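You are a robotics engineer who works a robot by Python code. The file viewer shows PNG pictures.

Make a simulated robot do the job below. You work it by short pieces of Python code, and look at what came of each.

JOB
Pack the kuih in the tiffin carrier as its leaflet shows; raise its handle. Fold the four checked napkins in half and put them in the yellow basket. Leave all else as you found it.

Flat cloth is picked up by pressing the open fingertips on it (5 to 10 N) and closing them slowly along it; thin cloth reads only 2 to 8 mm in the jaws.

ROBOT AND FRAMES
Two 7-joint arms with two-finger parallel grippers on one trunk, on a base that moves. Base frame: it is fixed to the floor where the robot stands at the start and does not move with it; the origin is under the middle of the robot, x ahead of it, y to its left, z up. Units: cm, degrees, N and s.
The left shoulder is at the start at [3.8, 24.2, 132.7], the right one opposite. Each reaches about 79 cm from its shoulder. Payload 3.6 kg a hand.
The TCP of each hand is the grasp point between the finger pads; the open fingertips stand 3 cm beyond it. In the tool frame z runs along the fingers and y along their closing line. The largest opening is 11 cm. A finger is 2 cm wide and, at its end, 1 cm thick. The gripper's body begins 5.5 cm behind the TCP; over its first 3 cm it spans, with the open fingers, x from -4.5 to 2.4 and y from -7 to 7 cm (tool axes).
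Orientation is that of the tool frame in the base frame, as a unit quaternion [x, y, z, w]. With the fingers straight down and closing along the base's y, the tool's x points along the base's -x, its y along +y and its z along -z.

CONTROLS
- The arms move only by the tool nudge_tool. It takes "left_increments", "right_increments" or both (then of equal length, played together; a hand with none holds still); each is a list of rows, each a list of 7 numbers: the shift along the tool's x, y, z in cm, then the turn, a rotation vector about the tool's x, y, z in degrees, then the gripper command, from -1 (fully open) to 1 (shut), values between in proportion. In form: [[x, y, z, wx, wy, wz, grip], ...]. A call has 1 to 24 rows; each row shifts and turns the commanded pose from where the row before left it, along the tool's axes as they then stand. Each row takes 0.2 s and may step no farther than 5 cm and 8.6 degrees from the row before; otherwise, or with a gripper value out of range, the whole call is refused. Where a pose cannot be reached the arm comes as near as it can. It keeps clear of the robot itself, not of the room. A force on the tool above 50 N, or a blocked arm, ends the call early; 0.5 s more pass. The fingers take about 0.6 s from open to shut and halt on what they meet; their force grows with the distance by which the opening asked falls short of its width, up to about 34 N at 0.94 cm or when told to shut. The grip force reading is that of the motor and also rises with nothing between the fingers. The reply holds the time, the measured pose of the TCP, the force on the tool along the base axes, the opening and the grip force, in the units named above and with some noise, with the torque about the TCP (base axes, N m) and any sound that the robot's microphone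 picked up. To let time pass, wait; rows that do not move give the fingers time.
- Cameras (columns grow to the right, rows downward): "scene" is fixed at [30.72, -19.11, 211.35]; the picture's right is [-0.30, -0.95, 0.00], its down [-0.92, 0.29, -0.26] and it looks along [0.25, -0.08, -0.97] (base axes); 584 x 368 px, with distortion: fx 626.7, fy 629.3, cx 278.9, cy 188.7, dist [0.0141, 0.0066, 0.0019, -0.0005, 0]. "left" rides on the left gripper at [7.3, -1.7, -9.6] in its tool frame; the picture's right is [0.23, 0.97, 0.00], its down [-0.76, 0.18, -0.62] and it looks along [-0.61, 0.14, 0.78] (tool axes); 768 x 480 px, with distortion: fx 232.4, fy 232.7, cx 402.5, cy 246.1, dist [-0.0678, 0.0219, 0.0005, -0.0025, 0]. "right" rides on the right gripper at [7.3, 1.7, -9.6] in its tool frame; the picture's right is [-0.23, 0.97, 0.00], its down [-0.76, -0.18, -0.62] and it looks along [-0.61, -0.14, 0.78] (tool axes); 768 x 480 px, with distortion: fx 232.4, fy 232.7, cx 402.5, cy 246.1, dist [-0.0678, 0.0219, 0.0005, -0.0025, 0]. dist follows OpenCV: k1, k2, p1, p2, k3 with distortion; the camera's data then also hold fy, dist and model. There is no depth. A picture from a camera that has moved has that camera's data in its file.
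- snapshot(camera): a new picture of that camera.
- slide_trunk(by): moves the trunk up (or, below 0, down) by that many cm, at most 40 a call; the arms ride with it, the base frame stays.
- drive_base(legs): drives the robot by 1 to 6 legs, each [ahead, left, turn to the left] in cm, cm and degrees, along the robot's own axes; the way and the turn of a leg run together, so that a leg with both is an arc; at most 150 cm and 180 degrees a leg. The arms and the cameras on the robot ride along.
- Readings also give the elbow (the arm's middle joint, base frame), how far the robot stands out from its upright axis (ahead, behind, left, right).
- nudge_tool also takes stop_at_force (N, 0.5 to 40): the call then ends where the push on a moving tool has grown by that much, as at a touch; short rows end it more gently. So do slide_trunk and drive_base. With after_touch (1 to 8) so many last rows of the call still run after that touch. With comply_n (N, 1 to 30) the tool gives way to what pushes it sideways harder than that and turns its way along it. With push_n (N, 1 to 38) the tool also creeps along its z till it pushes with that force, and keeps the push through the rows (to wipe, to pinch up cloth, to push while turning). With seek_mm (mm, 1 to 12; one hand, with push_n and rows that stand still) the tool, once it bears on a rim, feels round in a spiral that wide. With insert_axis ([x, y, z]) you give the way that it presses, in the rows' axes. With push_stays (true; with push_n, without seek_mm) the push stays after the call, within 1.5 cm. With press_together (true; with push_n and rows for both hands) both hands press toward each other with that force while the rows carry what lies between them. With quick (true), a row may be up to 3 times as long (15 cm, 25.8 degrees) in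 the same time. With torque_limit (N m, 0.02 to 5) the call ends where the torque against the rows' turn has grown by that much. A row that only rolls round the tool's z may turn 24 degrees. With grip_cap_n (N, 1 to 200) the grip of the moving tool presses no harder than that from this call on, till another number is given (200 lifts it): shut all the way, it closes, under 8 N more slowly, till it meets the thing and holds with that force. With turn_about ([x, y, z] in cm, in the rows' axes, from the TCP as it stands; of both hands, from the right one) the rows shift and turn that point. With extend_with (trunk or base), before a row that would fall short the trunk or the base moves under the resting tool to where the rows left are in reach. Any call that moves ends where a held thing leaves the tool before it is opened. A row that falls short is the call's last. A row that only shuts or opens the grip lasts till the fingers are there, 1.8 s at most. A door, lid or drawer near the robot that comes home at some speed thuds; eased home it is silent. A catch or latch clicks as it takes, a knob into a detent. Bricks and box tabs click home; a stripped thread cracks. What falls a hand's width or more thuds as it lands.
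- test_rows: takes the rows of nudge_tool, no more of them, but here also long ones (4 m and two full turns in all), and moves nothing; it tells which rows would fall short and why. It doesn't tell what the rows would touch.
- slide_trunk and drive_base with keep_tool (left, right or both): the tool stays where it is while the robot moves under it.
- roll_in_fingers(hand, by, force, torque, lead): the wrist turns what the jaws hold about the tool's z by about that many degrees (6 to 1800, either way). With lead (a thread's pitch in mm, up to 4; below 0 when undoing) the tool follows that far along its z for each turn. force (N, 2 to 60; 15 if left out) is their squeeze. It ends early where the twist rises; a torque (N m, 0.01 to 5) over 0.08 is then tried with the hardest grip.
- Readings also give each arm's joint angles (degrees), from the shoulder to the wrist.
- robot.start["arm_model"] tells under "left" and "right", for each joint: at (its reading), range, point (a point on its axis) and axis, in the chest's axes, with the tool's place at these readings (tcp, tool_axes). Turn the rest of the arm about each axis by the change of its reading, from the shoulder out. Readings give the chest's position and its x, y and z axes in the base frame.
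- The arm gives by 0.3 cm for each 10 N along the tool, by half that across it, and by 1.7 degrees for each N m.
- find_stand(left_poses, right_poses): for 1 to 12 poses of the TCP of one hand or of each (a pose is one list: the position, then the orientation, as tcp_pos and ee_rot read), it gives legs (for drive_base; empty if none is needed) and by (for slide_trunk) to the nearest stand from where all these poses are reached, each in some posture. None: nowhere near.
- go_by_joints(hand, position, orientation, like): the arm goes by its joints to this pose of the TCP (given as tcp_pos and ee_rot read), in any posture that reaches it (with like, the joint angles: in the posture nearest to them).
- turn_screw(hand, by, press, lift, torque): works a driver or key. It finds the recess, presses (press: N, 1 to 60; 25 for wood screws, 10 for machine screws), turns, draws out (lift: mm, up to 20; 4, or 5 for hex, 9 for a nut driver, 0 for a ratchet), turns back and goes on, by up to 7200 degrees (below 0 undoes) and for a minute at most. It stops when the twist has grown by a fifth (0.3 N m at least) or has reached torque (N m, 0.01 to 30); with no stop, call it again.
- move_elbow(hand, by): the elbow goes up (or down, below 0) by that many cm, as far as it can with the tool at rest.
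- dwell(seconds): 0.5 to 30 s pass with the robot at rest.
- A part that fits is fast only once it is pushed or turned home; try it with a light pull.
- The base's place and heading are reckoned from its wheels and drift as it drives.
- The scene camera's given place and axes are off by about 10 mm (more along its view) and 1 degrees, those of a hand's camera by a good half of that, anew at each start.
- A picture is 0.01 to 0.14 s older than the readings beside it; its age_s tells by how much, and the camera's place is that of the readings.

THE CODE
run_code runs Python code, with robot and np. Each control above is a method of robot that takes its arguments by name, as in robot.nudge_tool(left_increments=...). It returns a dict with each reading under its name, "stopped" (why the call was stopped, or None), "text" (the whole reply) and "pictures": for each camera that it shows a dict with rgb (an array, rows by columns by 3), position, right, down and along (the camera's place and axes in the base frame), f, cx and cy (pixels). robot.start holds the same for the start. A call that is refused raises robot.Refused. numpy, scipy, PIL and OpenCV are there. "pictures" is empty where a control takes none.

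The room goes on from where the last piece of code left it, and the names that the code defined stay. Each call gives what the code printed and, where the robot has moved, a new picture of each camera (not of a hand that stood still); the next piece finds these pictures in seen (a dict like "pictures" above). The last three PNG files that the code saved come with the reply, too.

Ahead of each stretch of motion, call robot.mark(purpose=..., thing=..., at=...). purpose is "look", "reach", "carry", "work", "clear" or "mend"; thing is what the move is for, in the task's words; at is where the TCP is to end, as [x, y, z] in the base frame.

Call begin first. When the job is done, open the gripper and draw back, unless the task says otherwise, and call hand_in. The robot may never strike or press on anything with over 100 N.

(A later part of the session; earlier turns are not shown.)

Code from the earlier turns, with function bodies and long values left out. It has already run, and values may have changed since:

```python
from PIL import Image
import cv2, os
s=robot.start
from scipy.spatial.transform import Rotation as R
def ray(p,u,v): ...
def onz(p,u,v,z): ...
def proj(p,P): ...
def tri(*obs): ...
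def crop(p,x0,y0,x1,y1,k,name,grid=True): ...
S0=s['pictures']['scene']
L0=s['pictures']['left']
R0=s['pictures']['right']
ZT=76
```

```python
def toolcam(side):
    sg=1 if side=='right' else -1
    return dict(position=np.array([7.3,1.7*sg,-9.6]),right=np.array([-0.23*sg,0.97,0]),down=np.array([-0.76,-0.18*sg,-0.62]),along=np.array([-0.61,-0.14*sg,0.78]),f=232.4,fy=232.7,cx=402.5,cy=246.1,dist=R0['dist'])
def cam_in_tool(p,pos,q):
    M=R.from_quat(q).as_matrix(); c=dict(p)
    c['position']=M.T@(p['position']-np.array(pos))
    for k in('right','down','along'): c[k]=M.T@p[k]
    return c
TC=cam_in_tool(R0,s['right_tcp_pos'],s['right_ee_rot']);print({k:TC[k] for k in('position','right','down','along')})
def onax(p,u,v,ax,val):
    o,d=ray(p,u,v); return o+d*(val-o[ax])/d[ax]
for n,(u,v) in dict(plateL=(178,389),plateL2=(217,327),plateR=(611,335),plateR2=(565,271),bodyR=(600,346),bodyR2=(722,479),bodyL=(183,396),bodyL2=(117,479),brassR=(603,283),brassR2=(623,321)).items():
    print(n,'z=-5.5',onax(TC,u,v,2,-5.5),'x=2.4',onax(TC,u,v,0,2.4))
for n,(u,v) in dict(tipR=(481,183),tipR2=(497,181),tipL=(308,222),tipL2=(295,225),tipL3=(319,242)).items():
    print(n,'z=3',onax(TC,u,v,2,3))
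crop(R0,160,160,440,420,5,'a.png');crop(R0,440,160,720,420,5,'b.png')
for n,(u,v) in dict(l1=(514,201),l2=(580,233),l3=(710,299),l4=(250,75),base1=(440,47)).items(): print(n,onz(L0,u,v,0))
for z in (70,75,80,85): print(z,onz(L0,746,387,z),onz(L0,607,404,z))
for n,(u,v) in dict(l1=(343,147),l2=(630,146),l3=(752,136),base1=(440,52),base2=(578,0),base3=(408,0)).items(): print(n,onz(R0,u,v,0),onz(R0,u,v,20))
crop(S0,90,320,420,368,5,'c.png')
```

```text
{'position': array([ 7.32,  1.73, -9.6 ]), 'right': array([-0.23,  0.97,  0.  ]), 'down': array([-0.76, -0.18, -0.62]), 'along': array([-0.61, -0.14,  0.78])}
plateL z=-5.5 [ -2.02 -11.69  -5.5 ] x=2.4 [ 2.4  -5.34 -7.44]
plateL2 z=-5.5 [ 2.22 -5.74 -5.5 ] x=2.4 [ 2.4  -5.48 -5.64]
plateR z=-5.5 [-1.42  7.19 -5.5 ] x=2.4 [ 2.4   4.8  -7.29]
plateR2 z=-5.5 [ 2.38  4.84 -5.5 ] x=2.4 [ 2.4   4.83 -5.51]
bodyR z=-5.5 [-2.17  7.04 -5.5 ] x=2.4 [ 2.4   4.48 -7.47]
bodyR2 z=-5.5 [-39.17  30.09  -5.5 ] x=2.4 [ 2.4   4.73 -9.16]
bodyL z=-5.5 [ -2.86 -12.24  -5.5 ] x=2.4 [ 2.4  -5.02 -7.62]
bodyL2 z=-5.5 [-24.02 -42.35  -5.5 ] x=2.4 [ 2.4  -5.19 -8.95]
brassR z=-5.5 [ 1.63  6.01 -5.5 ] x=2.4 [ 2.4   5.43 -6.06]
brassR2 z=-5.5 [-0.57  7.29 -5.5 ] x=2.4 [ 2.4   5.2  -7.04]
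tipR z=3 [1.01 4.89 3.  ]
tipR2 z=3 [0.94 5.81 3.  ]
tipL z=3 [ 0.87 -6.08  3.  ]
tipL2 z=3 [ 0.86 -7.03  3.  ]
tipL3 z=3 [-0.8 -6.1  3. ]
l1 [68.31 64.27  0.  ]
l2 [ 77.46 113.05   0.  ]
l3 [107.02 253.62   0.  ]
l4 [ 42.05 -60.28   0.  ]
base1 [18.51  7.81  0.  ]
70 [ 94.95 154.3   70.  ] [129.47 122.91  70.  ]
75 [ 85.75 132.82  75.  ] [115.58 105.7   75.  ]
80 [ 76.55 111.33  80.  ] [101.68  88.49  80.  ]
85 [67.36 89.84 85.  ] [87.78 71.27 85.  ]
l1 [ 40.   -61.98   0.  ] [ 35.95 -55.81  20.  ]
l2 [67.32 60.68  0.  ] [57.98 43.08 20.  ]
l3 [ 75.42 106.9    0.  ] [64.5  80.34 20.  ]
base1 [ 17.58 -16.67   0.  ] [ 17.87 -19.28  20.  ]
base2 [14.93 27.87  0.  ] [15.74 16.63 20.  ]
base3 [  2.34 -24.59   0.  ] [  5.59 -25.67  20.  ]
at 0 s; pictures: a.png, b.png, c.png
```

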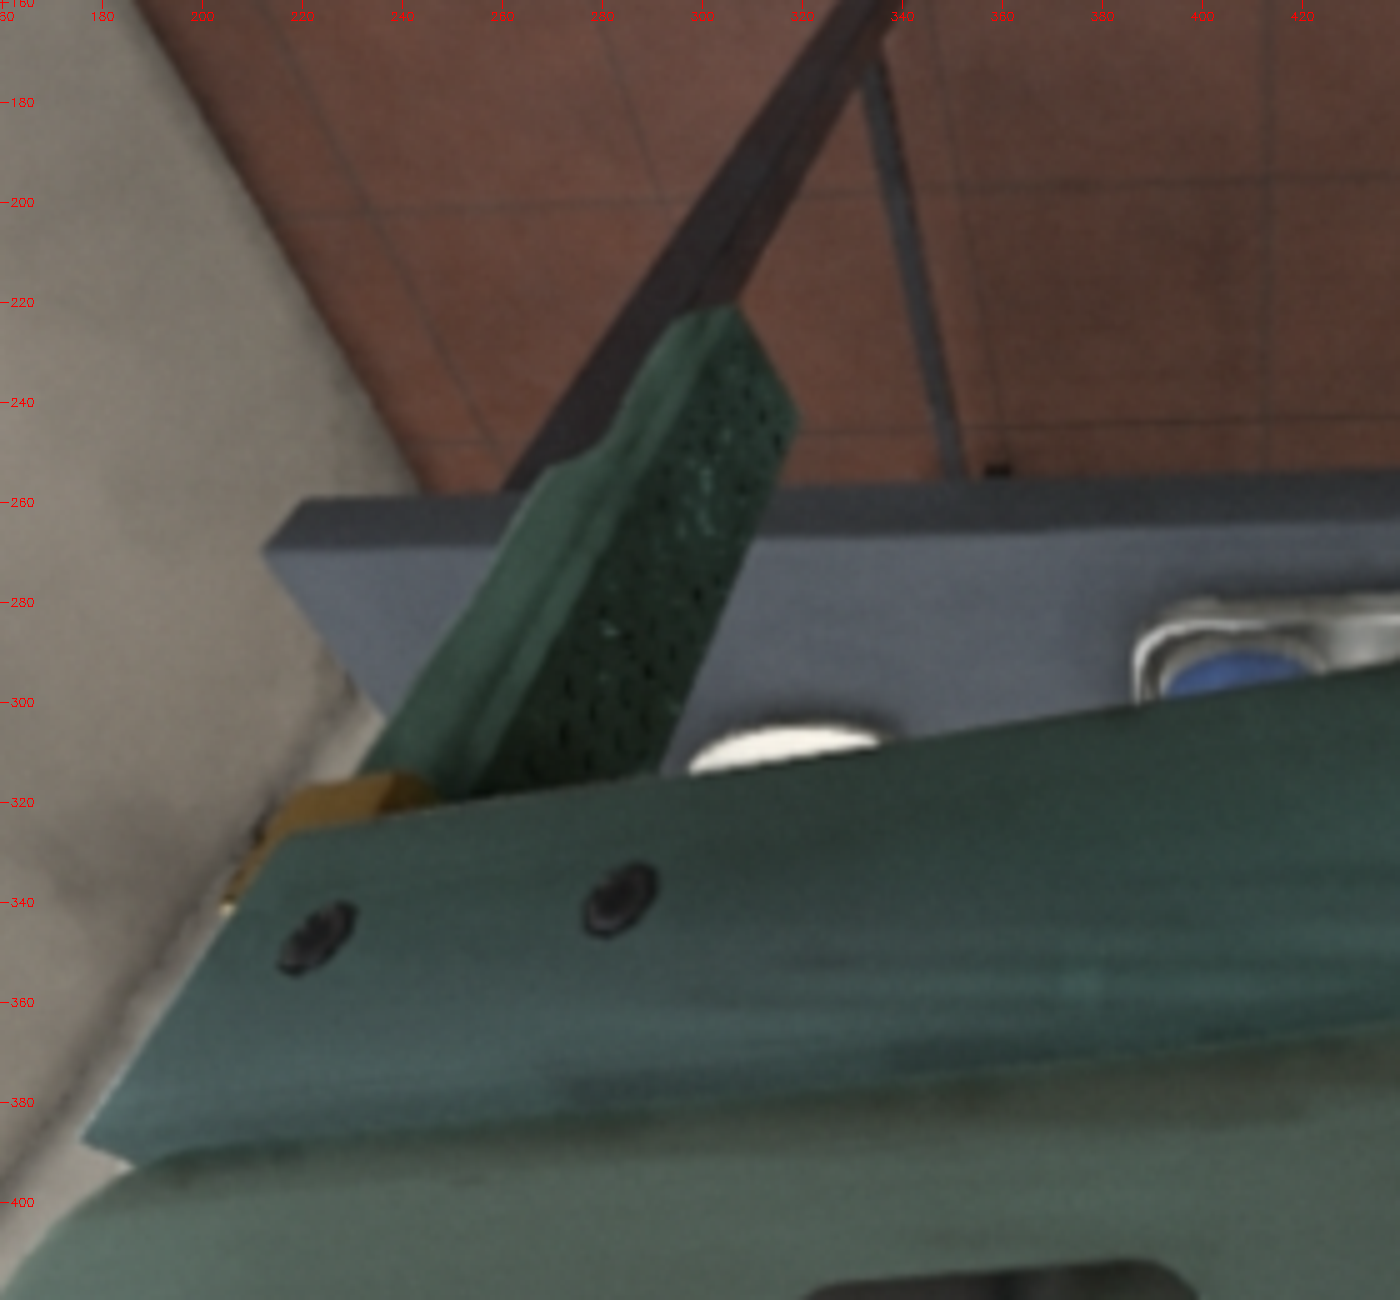

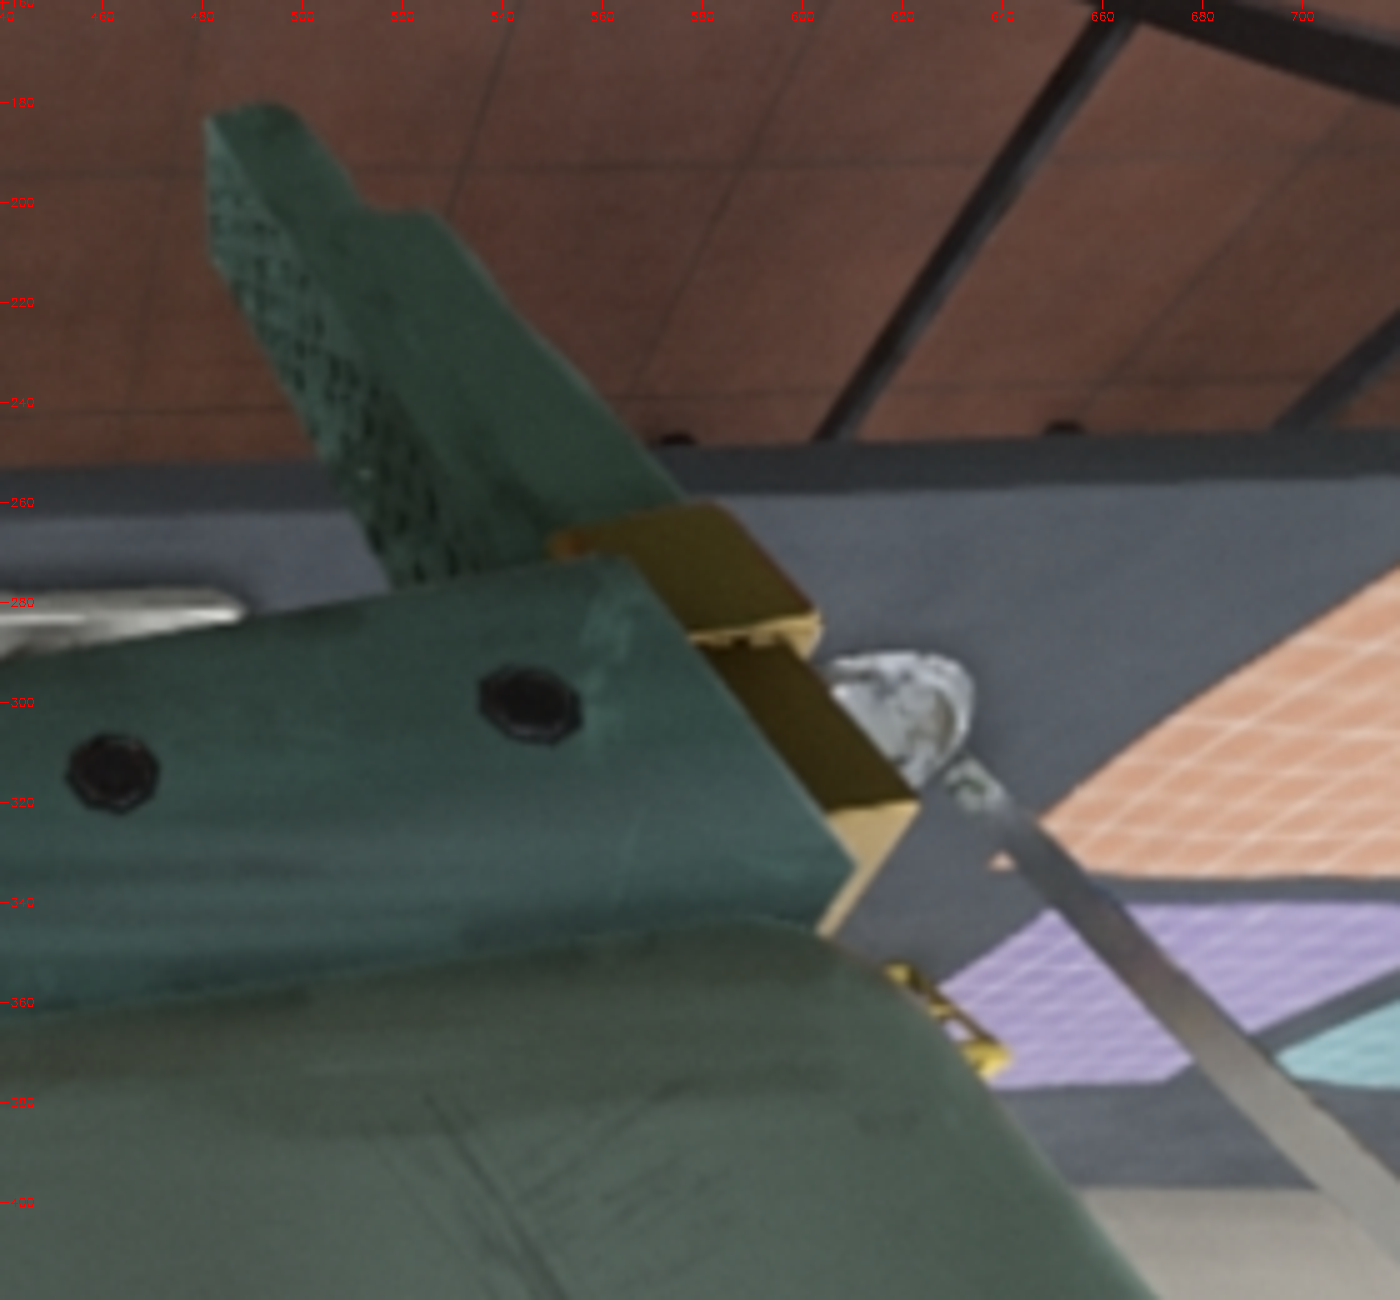

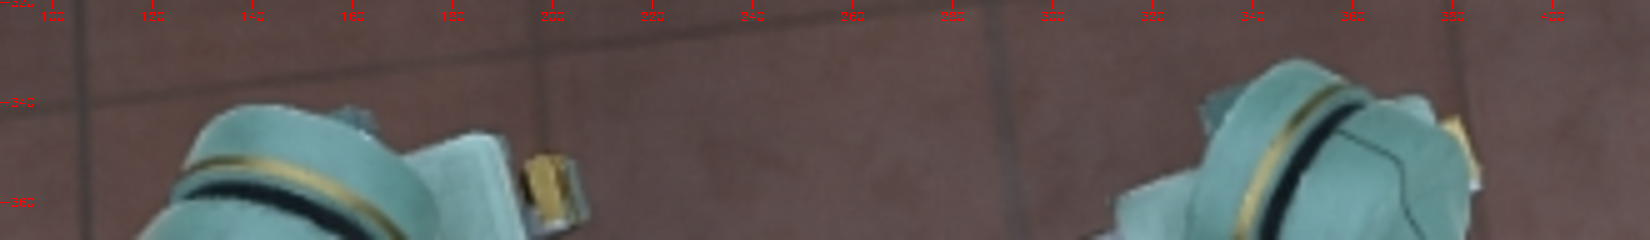

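```python
AM=s['arm_model']
def fk(side,q,full=False):
    m=AM[side];Rm=np.eye(3);t=np.zeros(3);pts=[];axs=[]
    for i in range(7):
        a=np.array(m['axis'][i]);a=a/np.linalg.norm(a);p=np.array(m['point'][i])
        pts.append(Rm@p+t);axs.append(Rm@a)
        Ri=R.from_rotvec(a*np.radians(q[i]-m['at'][i])).as_matrix()
        t=Rm@(p-Ri@p)+t;Rm=Rm@Ri
    P=Rm@np.array(m['tcp'])+t;M=Rm@np.array(m['tool_axes']).T
    return (P,M,np.array(pts),np.array(axs)) if full else (P,M)
for sd in('left','right'):
    P,M,pts,axs=fk(sd,s[sd+'_joint angles'],True)
    C=np.array(s['chest axes']).T
    print(C@P+s['chest position'],R.from_matrix(C@M).as_quat())
    # wrist centre
    A=np.zeros((3,3));b=np.zeros(3)
    for i in(4,5,6):
        Mx=np.eye(3)-np.outer(axs[i],axs[i]);A+=Mx;b+=Mx@pts[i]
    W=np.linalg.solve(A,b);print('W',W,np.linalg.norm(W-P),np.linalg.norm(W-pts[3]),np.linalg.norm(pts[3]-pts[1]),proj(S0,C@W+s['chest position']))
TH=np.radians(-11.2);U=np.array([np.cos(TH),np.sin(TH),0]);V=np.array([-np.sin(TH),np.cos(TH),0]);Z=np.array([0,0,1.])
def uv(u,v,z): return u*U+v*V+z*Z
def touv(p): p=np.asarray(p); return np.array([p@U,p@V,p[2]])
def down(az):
    "fingers down, tool x pointing to azimuth az (deg, from table-forward U, + to the left)"
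    x=np.cos(np.radians(az))*U+np.sin(np.radians(az))*V;z=-Z
    return np.stack([x,np.cross(z,x),z],1)
def pose(p,M): return [float(a) for a in p]+[float(a) for a in R.from_matrix(M).as_quat()]
for u in (80,90,96,102,108,115):
    try:
        r=robot.find_stand(left_poses=[pose(uv(u,26,82),down(90))],right_poses=[pose(uv(u,8,82),down(-90))])
        print(u,r['text'])
    except Exception as e: print(u,e)
```

```text
[34.61 -1.86 97.26] [ 0.  1. -0. -0.]
W [ 33.55  -1.74 -14.83] 18.995521400783748 28.954412109214054 31.336965392328597 [[157.03 369.37]]
[ 26.34 -31.92  93.63] [ 0.  1. -0. -0.]
W [ 25.52 -31.85 -18.87] 18.992903842343146 28.942389553383165 31.338541656903853 [[367.67 360.09]]
80 legs: [[30.0, 0.0, 0.0]]
by: -20.0
90 legs: [[37.5, -7.5, 0.0]]
by: -20.0
96 legs: [[45.0, 22.5, 0.0], [0.0, 0.0, -15.0]]
by: -20.0
102 legs: None
by: None
108 legs: None
by: None
115 legs: None
by: None
at 0 s; pictures: scene
```

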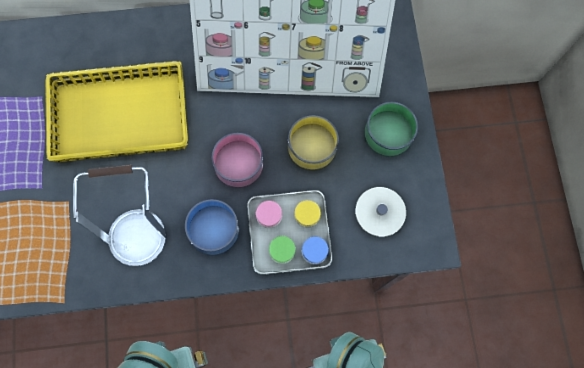

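```python
def fs(l=None,r=None):
    kw={}
    if l: kw['left_poses']=l
    if r: kw['right_poses']=r
    try: return robot.find_stand(**kw)['text'].replace('\n',' ')
    except Exception as e: return repr(e)
for v in (100,120,140,170):
    print('free side',v,fs(l=[pose(uv(10,v,82),down(180))]))
for u in (90,94,98,100,102,106,110,120):
    print('ahead',u,fs(r=[pose(uv(u,-24,82),down(180))]))
for u in (100,105,110,115,120):
    x=np.cos(np.radians(30))*-U-np.sin(np.radians(30))*Z; z=np.sin(np.radians(30))*U-np.cos(np.radians(30))*Z
    x=-np.cos(np.radians(30))*U-np.sin(np.radians(30))*Z
    M=np.stack([x,np.cross(z,x),z],1)
    print('ahead tilt',u,fs(r=[pose(uv(u,-24,82),M)]))
```

```text
free side 100 legs: [[15.0, 30.0, 0.0]] by: -10.0
free side 120 legs: [[15.0, 52.5, 0.0]] by: -10.0
free side 140 legs: [[15.0, 67.5, 0.0]] by: -20.0
free side 170 legs: [[15.0, 97.5, 0.0]] by: -20.0
ahead 90 legs: [[30.0, -7.5, 0.0]] by: -20.0
ahead 94 legs: [[37.5, 0.0, 0.0]] by: -20.0
ahead 98 legs: [[37.5, -7.5, 0.0]] by: -20.0
ahead 100 legs: [[37.5, -15.0, 0.0]] by: -20.0
ahead 102 legs: [[37.5, -7.5, 0.0], [0.0, 0.0, 15.0]] by: -20.0
ahead 106 legs: [[37.5, -15.0, 0.0], [0.0, 0.0, 15.0]] by: -20.0
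ahead 110 legs: [[37.5, -7.5, 0.0], [0.0, 0.0, 30.0]] by: -20.0
ahead 120 legs: [[67.5, -97.5, 0.0], [0.0, 0.0, 90.0]] by: -20.0
ahead tilt 100 legs: [[30.0, -7.5, 0.0]] by: -20.0
ahead tilt 105 legs: [[37.5, 0.0, 0.0]] by: -20.0
ahead tilt 110 legs: [[37.5, -7.5, 0.0], [0.0, 0.0, 15.0]] by: -20.0
ahead tilt 115 legs: [[37.5, -15.0, 0.0], [0.0, 0.0, 15.0]] by: -20.0
ahead tilt 120 legs: [[37.5, -7.5, 0.0], [0.0, 0.0, 30.0]] by: -20.0
at 0 s; pictures: scene
```

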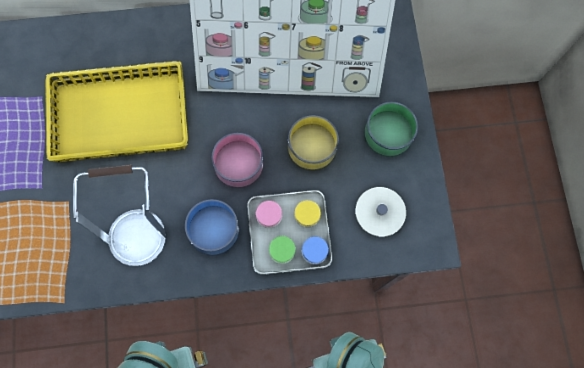

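```python
from scipy.spatial.transform import Slerp
ST=dict(s)          # latest readings
LOG=[]              # pictures with the readings that go with them
GR={'left':11.,'right':11.}
def upd(r,tag=''):
    for k,v in r.items():
        if k not in('pictures','text'): ST[k]=v
    if r.get('pictures'): LOG.append(dict(tag=tag,pics=r['pictures'],st={k:v for k,v in ST.items() if k!='pictures'}))
    return r
LOG.append(dict(tag='start',pics=s['pictures'],st={k:v for k,v in s.items() if k!='pictures'}))
def cur(side): return np.array(ST[side+'_tcp_pos'],float),R.from_quat(ST[side+'_ee_rot']).as_matrix()
def g_of(w): return float(np.clip(1-2*w/11,-1,1))
def dense(start,wps,vmax,wmax,rad):
    pts=[start]
    for w in wps:
        p,M,g=(list(w)+[None,None])[:3]
        pts.append((pts[-1][0] if p is None else np.array(p,float),pts[-1][1] if M is None else M,pts[-1][2] if g is None else g))
    n=len(pts)-1
    sl=Slerp(range(n+1),R.from_matrix([x[1] for x in pts]))
    P=np.array([x[0] for x in pts]);G=np.array([x[2] for x in pts],float)
    L=np.linalg.norm(np.diff(P,axis=0),axis=1)
    t=np.linspace(0,n,200*n+1)
    X=np.stack([np.interp(t,range(n+1),P[:,i]) for i in range(3)],1)
    rads=[rad]*(n-1) if np.isscalar(rad) else rad
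    for i in range(1,n):
        if L[i-1]<1e-6 or L[i]<1e-6 or rads[i-1]<=0: continue
        a=min(.5,rads[i-1]/L[i-1]);b=min(.5,rads[i-1]/L[i])
        m=(t>=i-a)&(t<=i+b);w=np.where(t[m]<i,.5*(t[m]-i+a)/a,.5+.5*(t[m]-i)/b)[:,None]
        A=P[i]+a*(P[i-1]-P[i]);B=P[i]+b*(P[i+1]-P[i])
        X[m]=(1-w)**2*A+2*w*(1-w)*P[i]+w**2*B
    Rs=sl(np.clip(t,0,n));Gs=np.interp(t,range(n+1),G)
    c=np.maximum(np.linalg.norm(np.diff(X,axis=0),axis=1)/vmax,np.degrees((Rs[:-1].inv()*Rs[1:]).magnitude())/wmax)+1e-6
    return X,Rs,Gs,np.r_[0,np.cumsum(c)]
def profile(N,ein=True,eout=True):
    w=np.ones(N)
    if N>=3:
        if ein: w[0]=.45; w[1]=min(w[1],.85)
        if eout: w[-1]=.35; w[-2]=min(w[-2],.75)
    return w
def nrows(T,ein=True,eout=True):
    N=1
    while profile(N,ein,eout).sum()<T-1e-3: N+=1
    return N
def sample(D,N,ein=True,eout=True):
    X,Rs,Gs,c=D;w=profile(N,ein,eout);cs=np.r_[0,np.cumsum(w)]/w.sum()*c[-1]
    f=np.interp(cs,c,np.arange(len(c)))
    Xs=np.stack([np.interp(f,np.arange(len(c)),X[:,i]) for i in range(3)],1)
    Ms=Slerp(np.arange(len(c)),Rs)(np.clip(f,0,len(c)-1)).as_matrix();g=np.interp(f,np.arange(len(c)),Gs)
    return Xs,Ms,g
def torows(Xs,Ms,g):
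    return [[float(x) for x in np.r_[Ms[k].T@(Xs[k+1]-Xs[k]),np.degrees(R.from_matrix(Ms[k].T@Ms[k+1]).as_rotvec()),g_of(g[k+1])]] for k in range(len(Xs)-1)]
def plan(left=None,right=None,v=4.5,w=8.,rad=6,ein=True,eout=True,nmin=1):
    D={sd:dense((*cur(sd),GR[sd]),wp,v,w,rad) for sd,wp in(('left',left),('right',right)) if wp}
    N=max(nmin,max(nrows(d[3][-1],ein,eout) for d in D.values()))
    return {sd:torows(*sample(d,N,ein,eout)) for sd,d in D.items()}
def brief(r,sides=('left','right')):
    out=['t %.1f stopped: %s'%(r['t'],r['stopped'])]
    for sd in sides:
        if sd+'_tcp_pos' not in r: continue
        p,M=cur(sd);az=np.degrees(np.arctan2(M[:,0]@V,M[:,0]@U))%360
        out.append(f" {sd} uv{touv(p)} az {az:.1f} z{touv(M[:,2])} F{touv(r[sd+'_contact_force'])} M{touv(r[sd+'_moment'])} open {r[sd+'_opening']} gf {r[sd+'_grasp_force']} q{np.round(r[sd+'_joint angles']).astype(int)} el{touv(r[sd+'_elbow'])}")
    known=('t:','left_','right_','trunk travel','robot x','stands out','chest ')
    out+=['  | '+l for l in r['text'].split('\n') if l.strip() and not l.startswith(known)]
    print('\n'.join(out))
def run(rows,tag='',show=True,**kw):
    N=len(next(iter(rows.values())))
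    k=-(-N//24);sz=-(-N//k)
    for i in range(0,N,sz):
        r=upd(robot.nudge_tool(**{sd+'_increments':x[i:i+sz] for sd,x in rows.items()},**kw),tag)
        for sd,x in rows.items(): GR[sd]=11*(1-x[min(N,i+sz)-1][6])/2
        if show: brief(r,tuple(rows))
        if r['stopped']: break
    return r
def test(rows):
    N=len(next(iter(rows.values())))
    if N>24:
        print('rows',N,'(merged in pairs for the test)')
        rows={sd:merge(x) for sd,x in rows.items()}
    print(N,'rows:',robot.test_rows(**{sd+'_increments':x for sd,x in rows.items()})['text'])
def merge(x):
    o=[]
    for i in range(0,len(x),2):
        if i+1==len(x): o.append(x[i]);break
        a,b=x[i],x[i+1];Ra=R.from_rotvec(np.radians(a[3:6]));Rb=R.from_rotvec(np.radians(b[3:6]))
        o.append([float(q) for q in np.r_[np.array(a[:3])+Ra.apply(b[:3]),np.degrees((Ra*Rb).as_rotvec()),b[6]]])
    return o if len(o)<=24 else merge(o)
def tilt(M,axis,deg): return R.from_rotvec(np.radians(deg)*np.asarray(axis)/np.linalg.norm(axis)).as_matrix()@M
# stand for the tiffin: u=29, v=2, square to the table
STAND=uv(29,2,0);Rz=R.from_euler('z',-11.2,degrees=True).as_matrix()
def pre(p,M): return Rz.T@(p-STAND),Rz.T@M
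pl,Ml=pre(uv(54,40,108),tilt(down(105),U,-25))
pr,Mr=pre(uv(64,-38,102),down(255))
print(pl,pr,Ml[:,2])
rows=plan(left=[(pl,Ml,11)],right=[(pr,Mr,4)])
test(rows)
```

```text
[ 25.  38. 108.] [ 35. -40. 102.] [-0.   -0.42 -0.91]
12 rows: every row is in reach
at 0 s; pictures: scene
```

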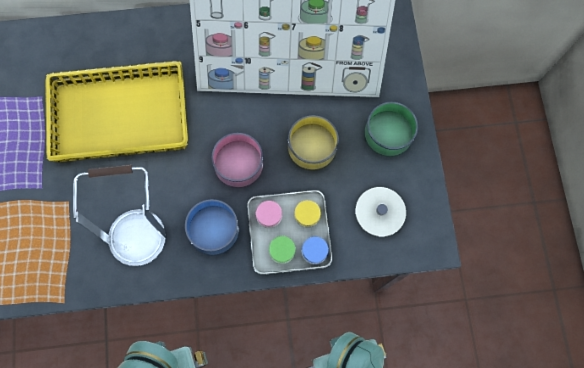

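```python
TCAM={'right':TC,'left':cam_in_tool(L0,s['left_tcp_pos'],s['left_ee_rot'])}
def camat(side,p,M):
    c=dict(TCAM[side]);c['position']=p+M@TCAM[side]['position']
    for k in('right','down','along'): c[k]=M@TCAM[side][k]
    return c
def circle(c,r,n=48):
    a=np.linspace(0,2*np.pi,n+1);return np.array(c)+r*(np.outer(np.cos(a),U)+np.outer(np.sin(a),V))
def draw(cam,lines,img=None,col=(255,255,0),k=1):
    img=cam['rgb'].copy() if img is None else img
    for Ln in lines:
        Ln=np.array(Ln);Ln=np.concatenate([np.linspace(Ln[i],Ln[i+1],6) for i in range(len(Ln)-1)])
        d=(Ln-cam['position']);ok=d@cam['along']>.35*np.linalg.norm(d,axis=1)
        px=(proj(cam,Ln)+.5)*k-.5
        for i in range(len(Ln)-1):
            if ok[i] and ok[i+1]: cv2.line(img,tuple((px[i]*16).astype(int)),tuple((px[i+1]*16).astype(int)),col,1,cv2.LINE_AA,4)
    return img
W=[circle(uv(62,15,79),6),[uv(62,9,79),uv(62,9,102),uv(70,9,102),uv(70,21,102),uv(62,21,102),uv(62,21,79)],
   [uv(95,-.5,78),uv(89,-42,78),uv(103,-44,105),uv(109,-2,105),uv(95,-.5,78)],[uv(80,2,84),uv(100,2,84),uv(100,32,84),uv(80,32,84),uv(80,2,84)]]
W+=[circle(uv(a,b,84),5.3) for a,b in((80,-43),(79,-25),(77,-8),(62,-1.5),(62,-38))]+[circle(uv(a,b,81),2.7) for a,b in((64,-14),(63,-22),(56,-16),(55,-23))]
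W+=[[uv(a,b,78),uv(a+22,b,78),uv(a+22,b+22,78),uv(a,b+22,78),uv(a,b,78)] for a,b in((51,31),(53,55),(76,35),(76,57))]
ims=[draw(camat('left',uv(54,40,108),tilt(down(105),U,-25)),W),draw(camat('left',uv(52,38,106),tilt(down(120),uv(1,.5,0),-35)),W),
draw(camat('right',uv(64,-38,102),down(255)),W),draw(camat('right',uv(70,-40,100),down(255)),W)]
Image.fromarray(np.vstack([np.hstack(ims[:2]),np.hstack(ims[2:])])).save('a.png')
```

```text
at 0 s; pictures: a.png
```

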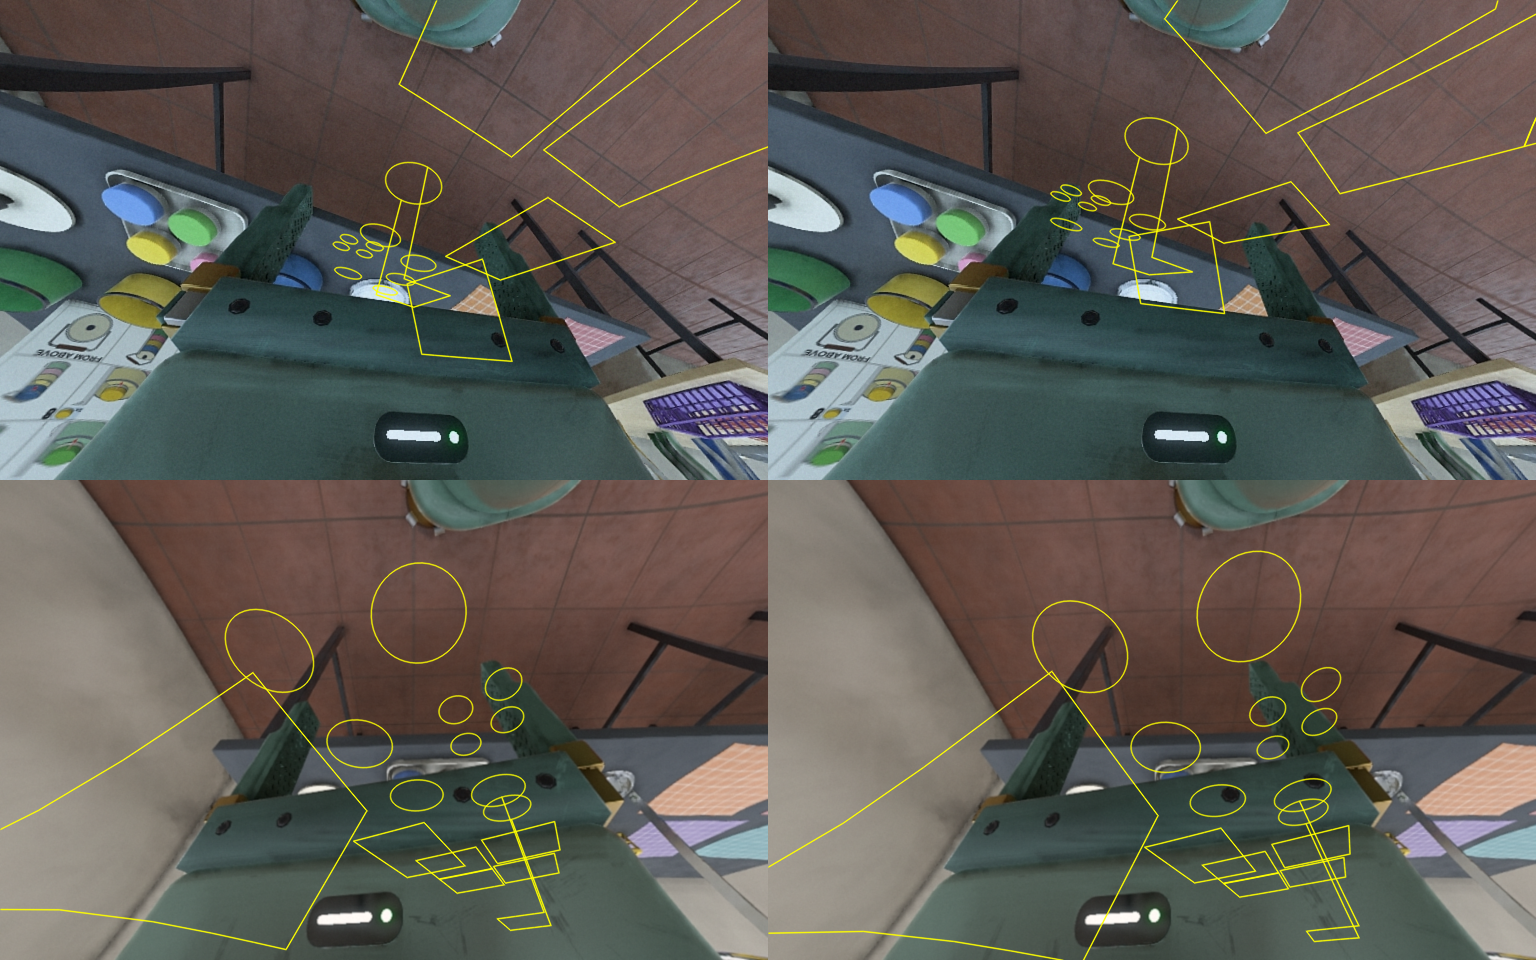

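```python
PL=uv(55,37,105);ML=tilt(down(105),U,-35)
PR=uv(66,-39,102);MR=down(255)
pl,Ml=pre(PL,ML);pr,Mr=pre(PR,MR)
rows=plan(left=[(pl,Ml,11)],right=[(pr,Mr,4)])
robot.mark(purpose='reach',thing='green tin of the tiffin carrier',at=[float(x) for x in PR])
r=run(rows,'pre')
print(r['stands out'])
```

```text
t 3.1 stopped: None
 left uv[ 18.72  39.4  105.04] az 119.5 z[ 0.11 -0.56 -0.82] F[ 0.22 -0.06 -0.1 ] M[-0.    0.02 -0.02] open 10.99 gf 0.0 q[ -32   60   28  124  129 -103  -26] el[-12.38  50.24 119.1 ]
 right uv[ 44.25 -33.04 102.02] az 266.4 z[-0. -0. -1.] F[0.33 0.37 0.4 ] M[-0.05  0.04  0.01] open 3.92 gf 0.1 q[ 12  43   1 111 163 153  54] el[ 18.96 -42.72 110.8 ]
  | left joints allow a turn about the tool's z of: [180.0, -210.0]
  | right joints allow a turn about the tool's z of: [130.0, -220.0]
[43.0, 27.0, 59.0, 53.0]
at 3 s; pictures: scene, right, left
```

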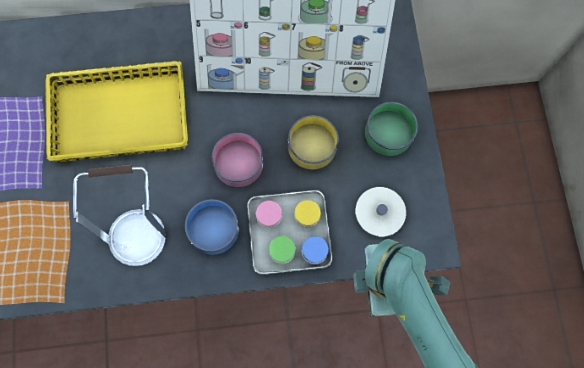

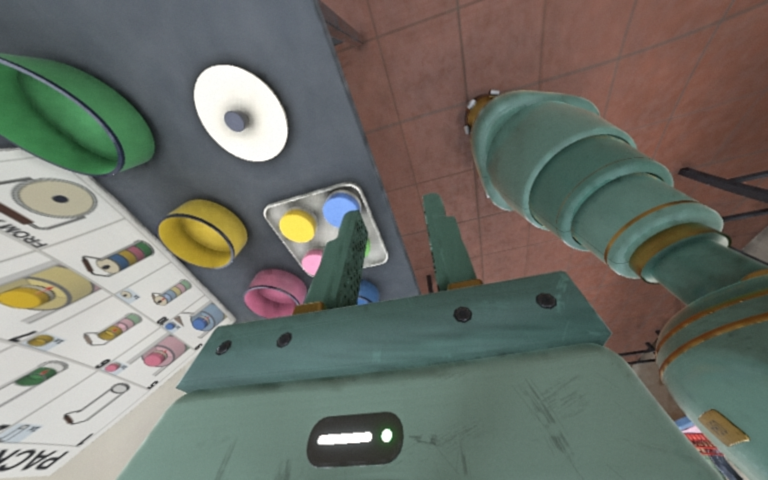

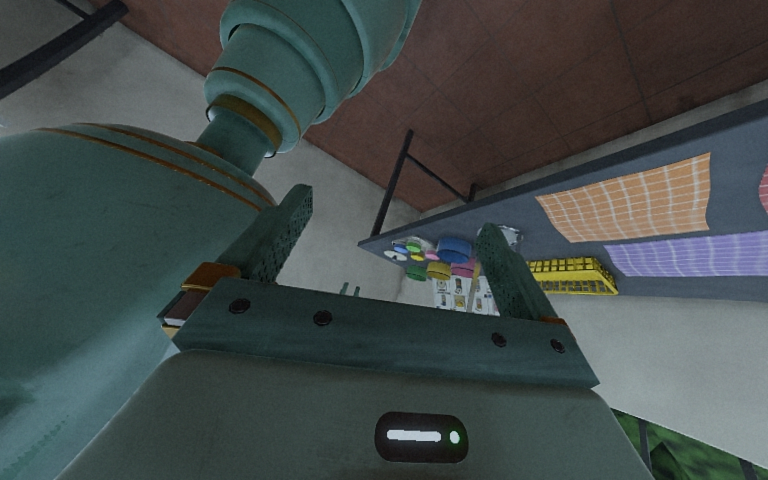

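```python
P1=LOG[-1]['pics']
Image.fromarray(P1['right']['rgb'][130:480,0:260]).rotate(180).resize((260*4,350*4),Image.BICUBIC).save('a.png')
crop(P1['scene'],330,220,490,368,8,'b.png')
p,M=cur('right')
for n,t in dict(tcp=(0,0,0),body=(0,0,-5.5),wrist=(0,0,-19),cam=(7.3,1.7,-9.6)).items(): print(n,proj(S0,p+M@np.array(t)))
print(ST['chest position'],ST['robot x, y, heading'],ST['trunk travel left (down, up)'])
```

```text
tcp [[388.27 282.55]]
body [[393.83 278.63]]
wrist [[410.22 267.09]]
cam [[445.49 284.06]]
[1.88, 0.01, 132.74] [0.19, 0.08, -0.1] [-44.1, 32.2]
at 3 s; pictures: a.png, b.png
```

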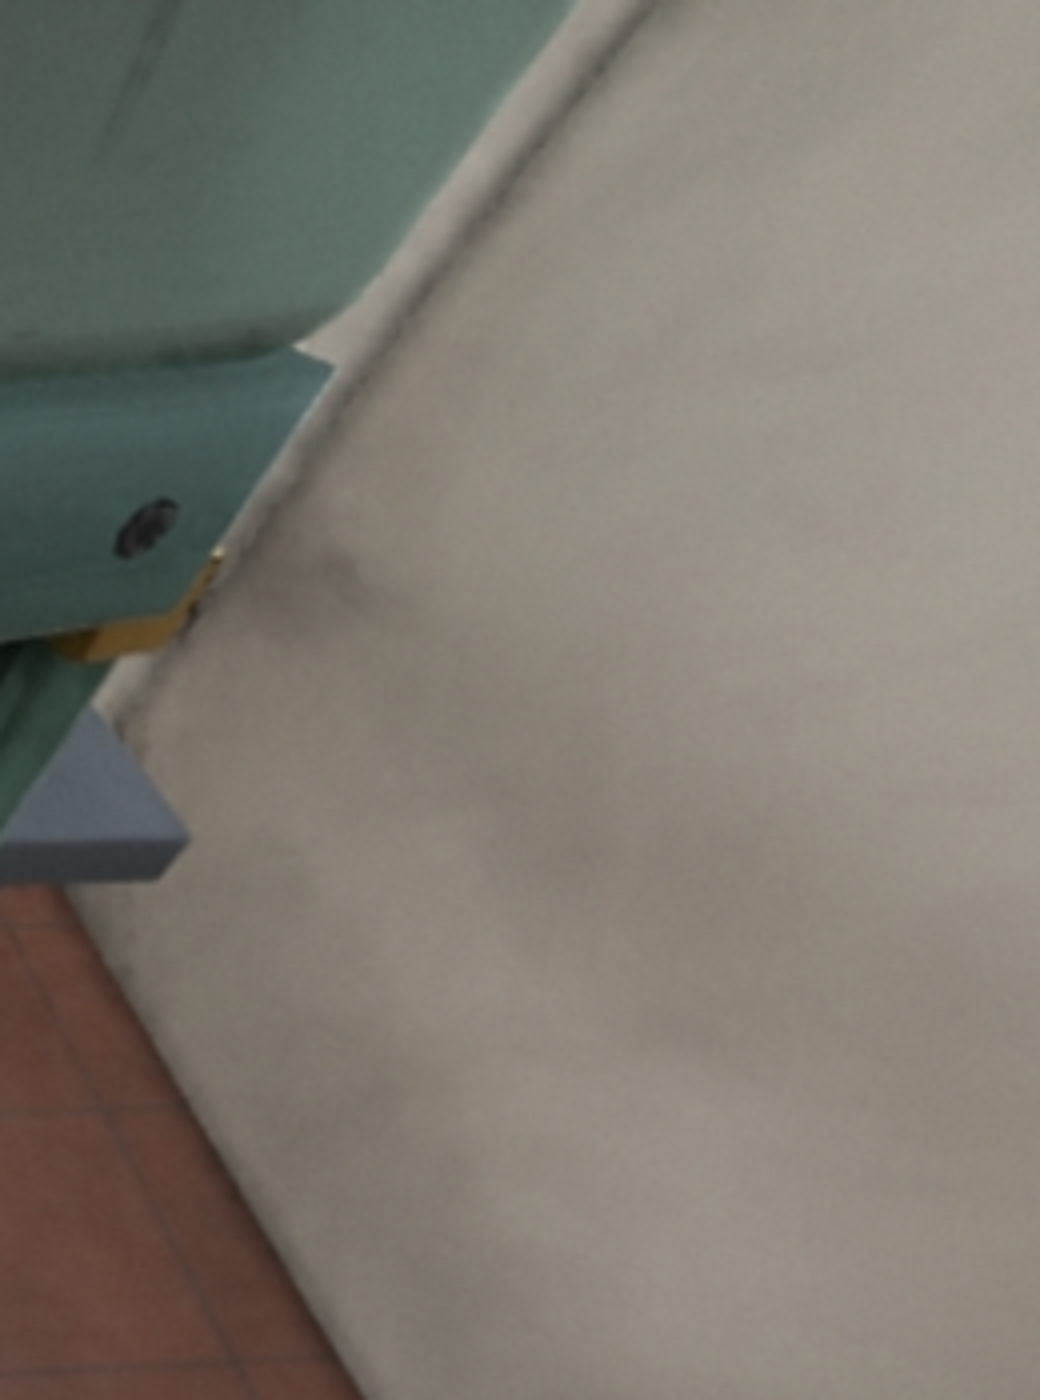

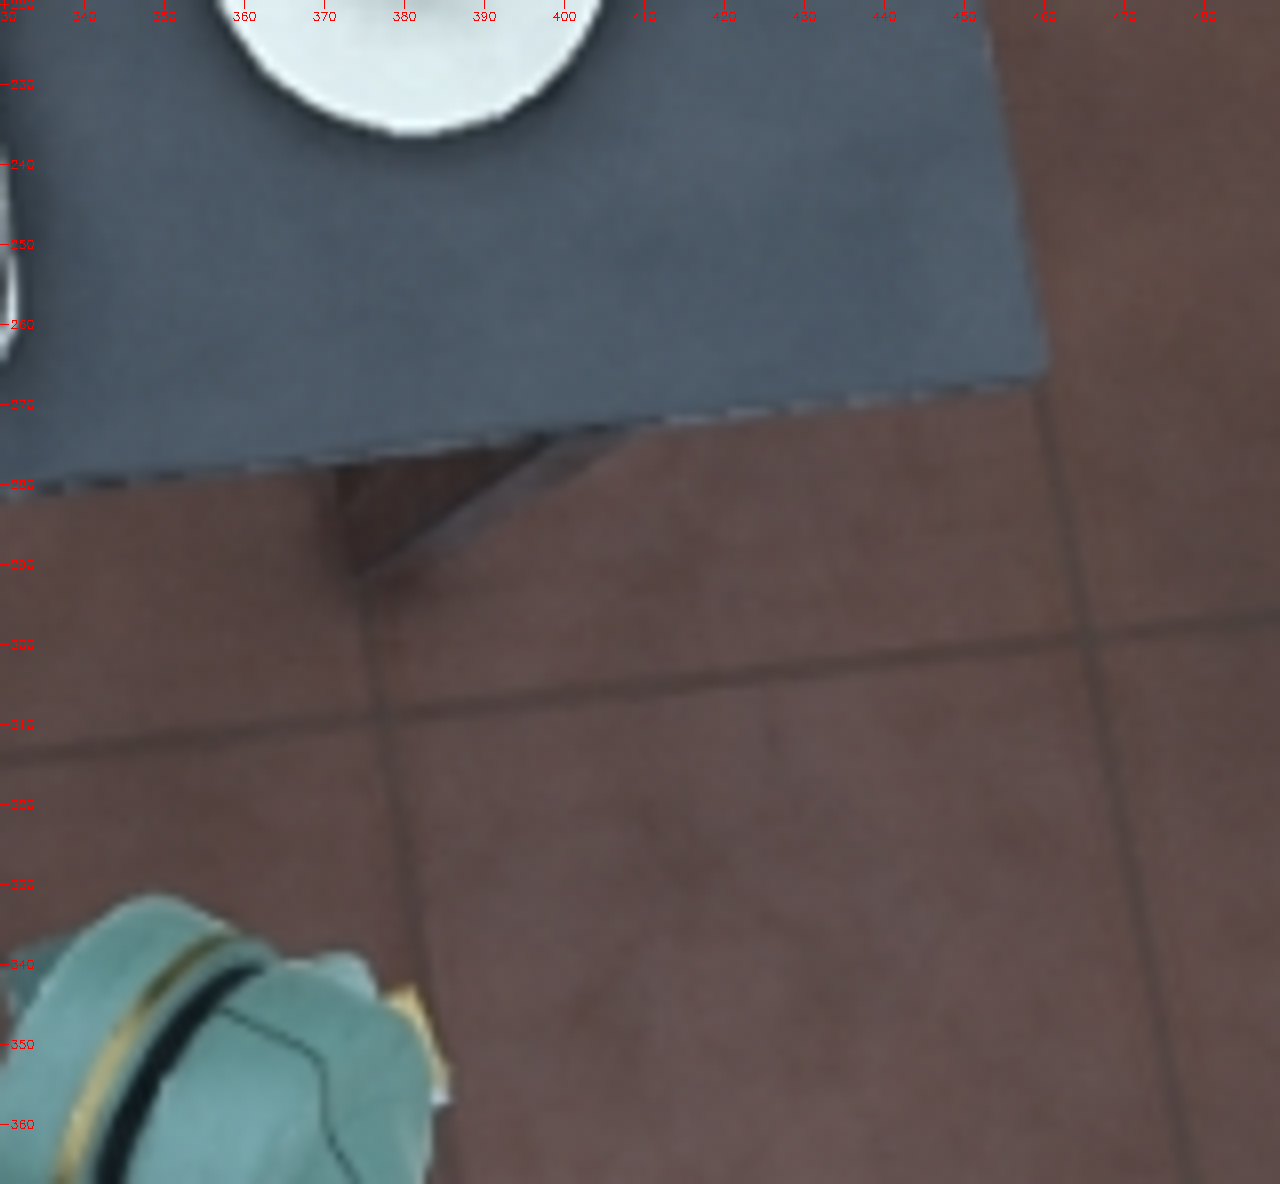

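```python
def logseen(tag=''):
    LOG.append(dict(tag=tag,pics=dict(seen),st={k:v for k,v in ST.items() if k!='pictures'}));return LOG[-1]['pics']
P1=logseen('pre')
Image.fromarray(P1['right']['rgb'][130:480,0:260]).rotate(180).resize((260*4,350*4),Image.BICUBIC).save('a.png')
crop(P1['scene'],330,220,490,368,8,'b.png')
crop(P1['right'],0,40,460,330,4,'c.png')
```

```text
at 3 s; pictures: a.png, b.png, c.png
```

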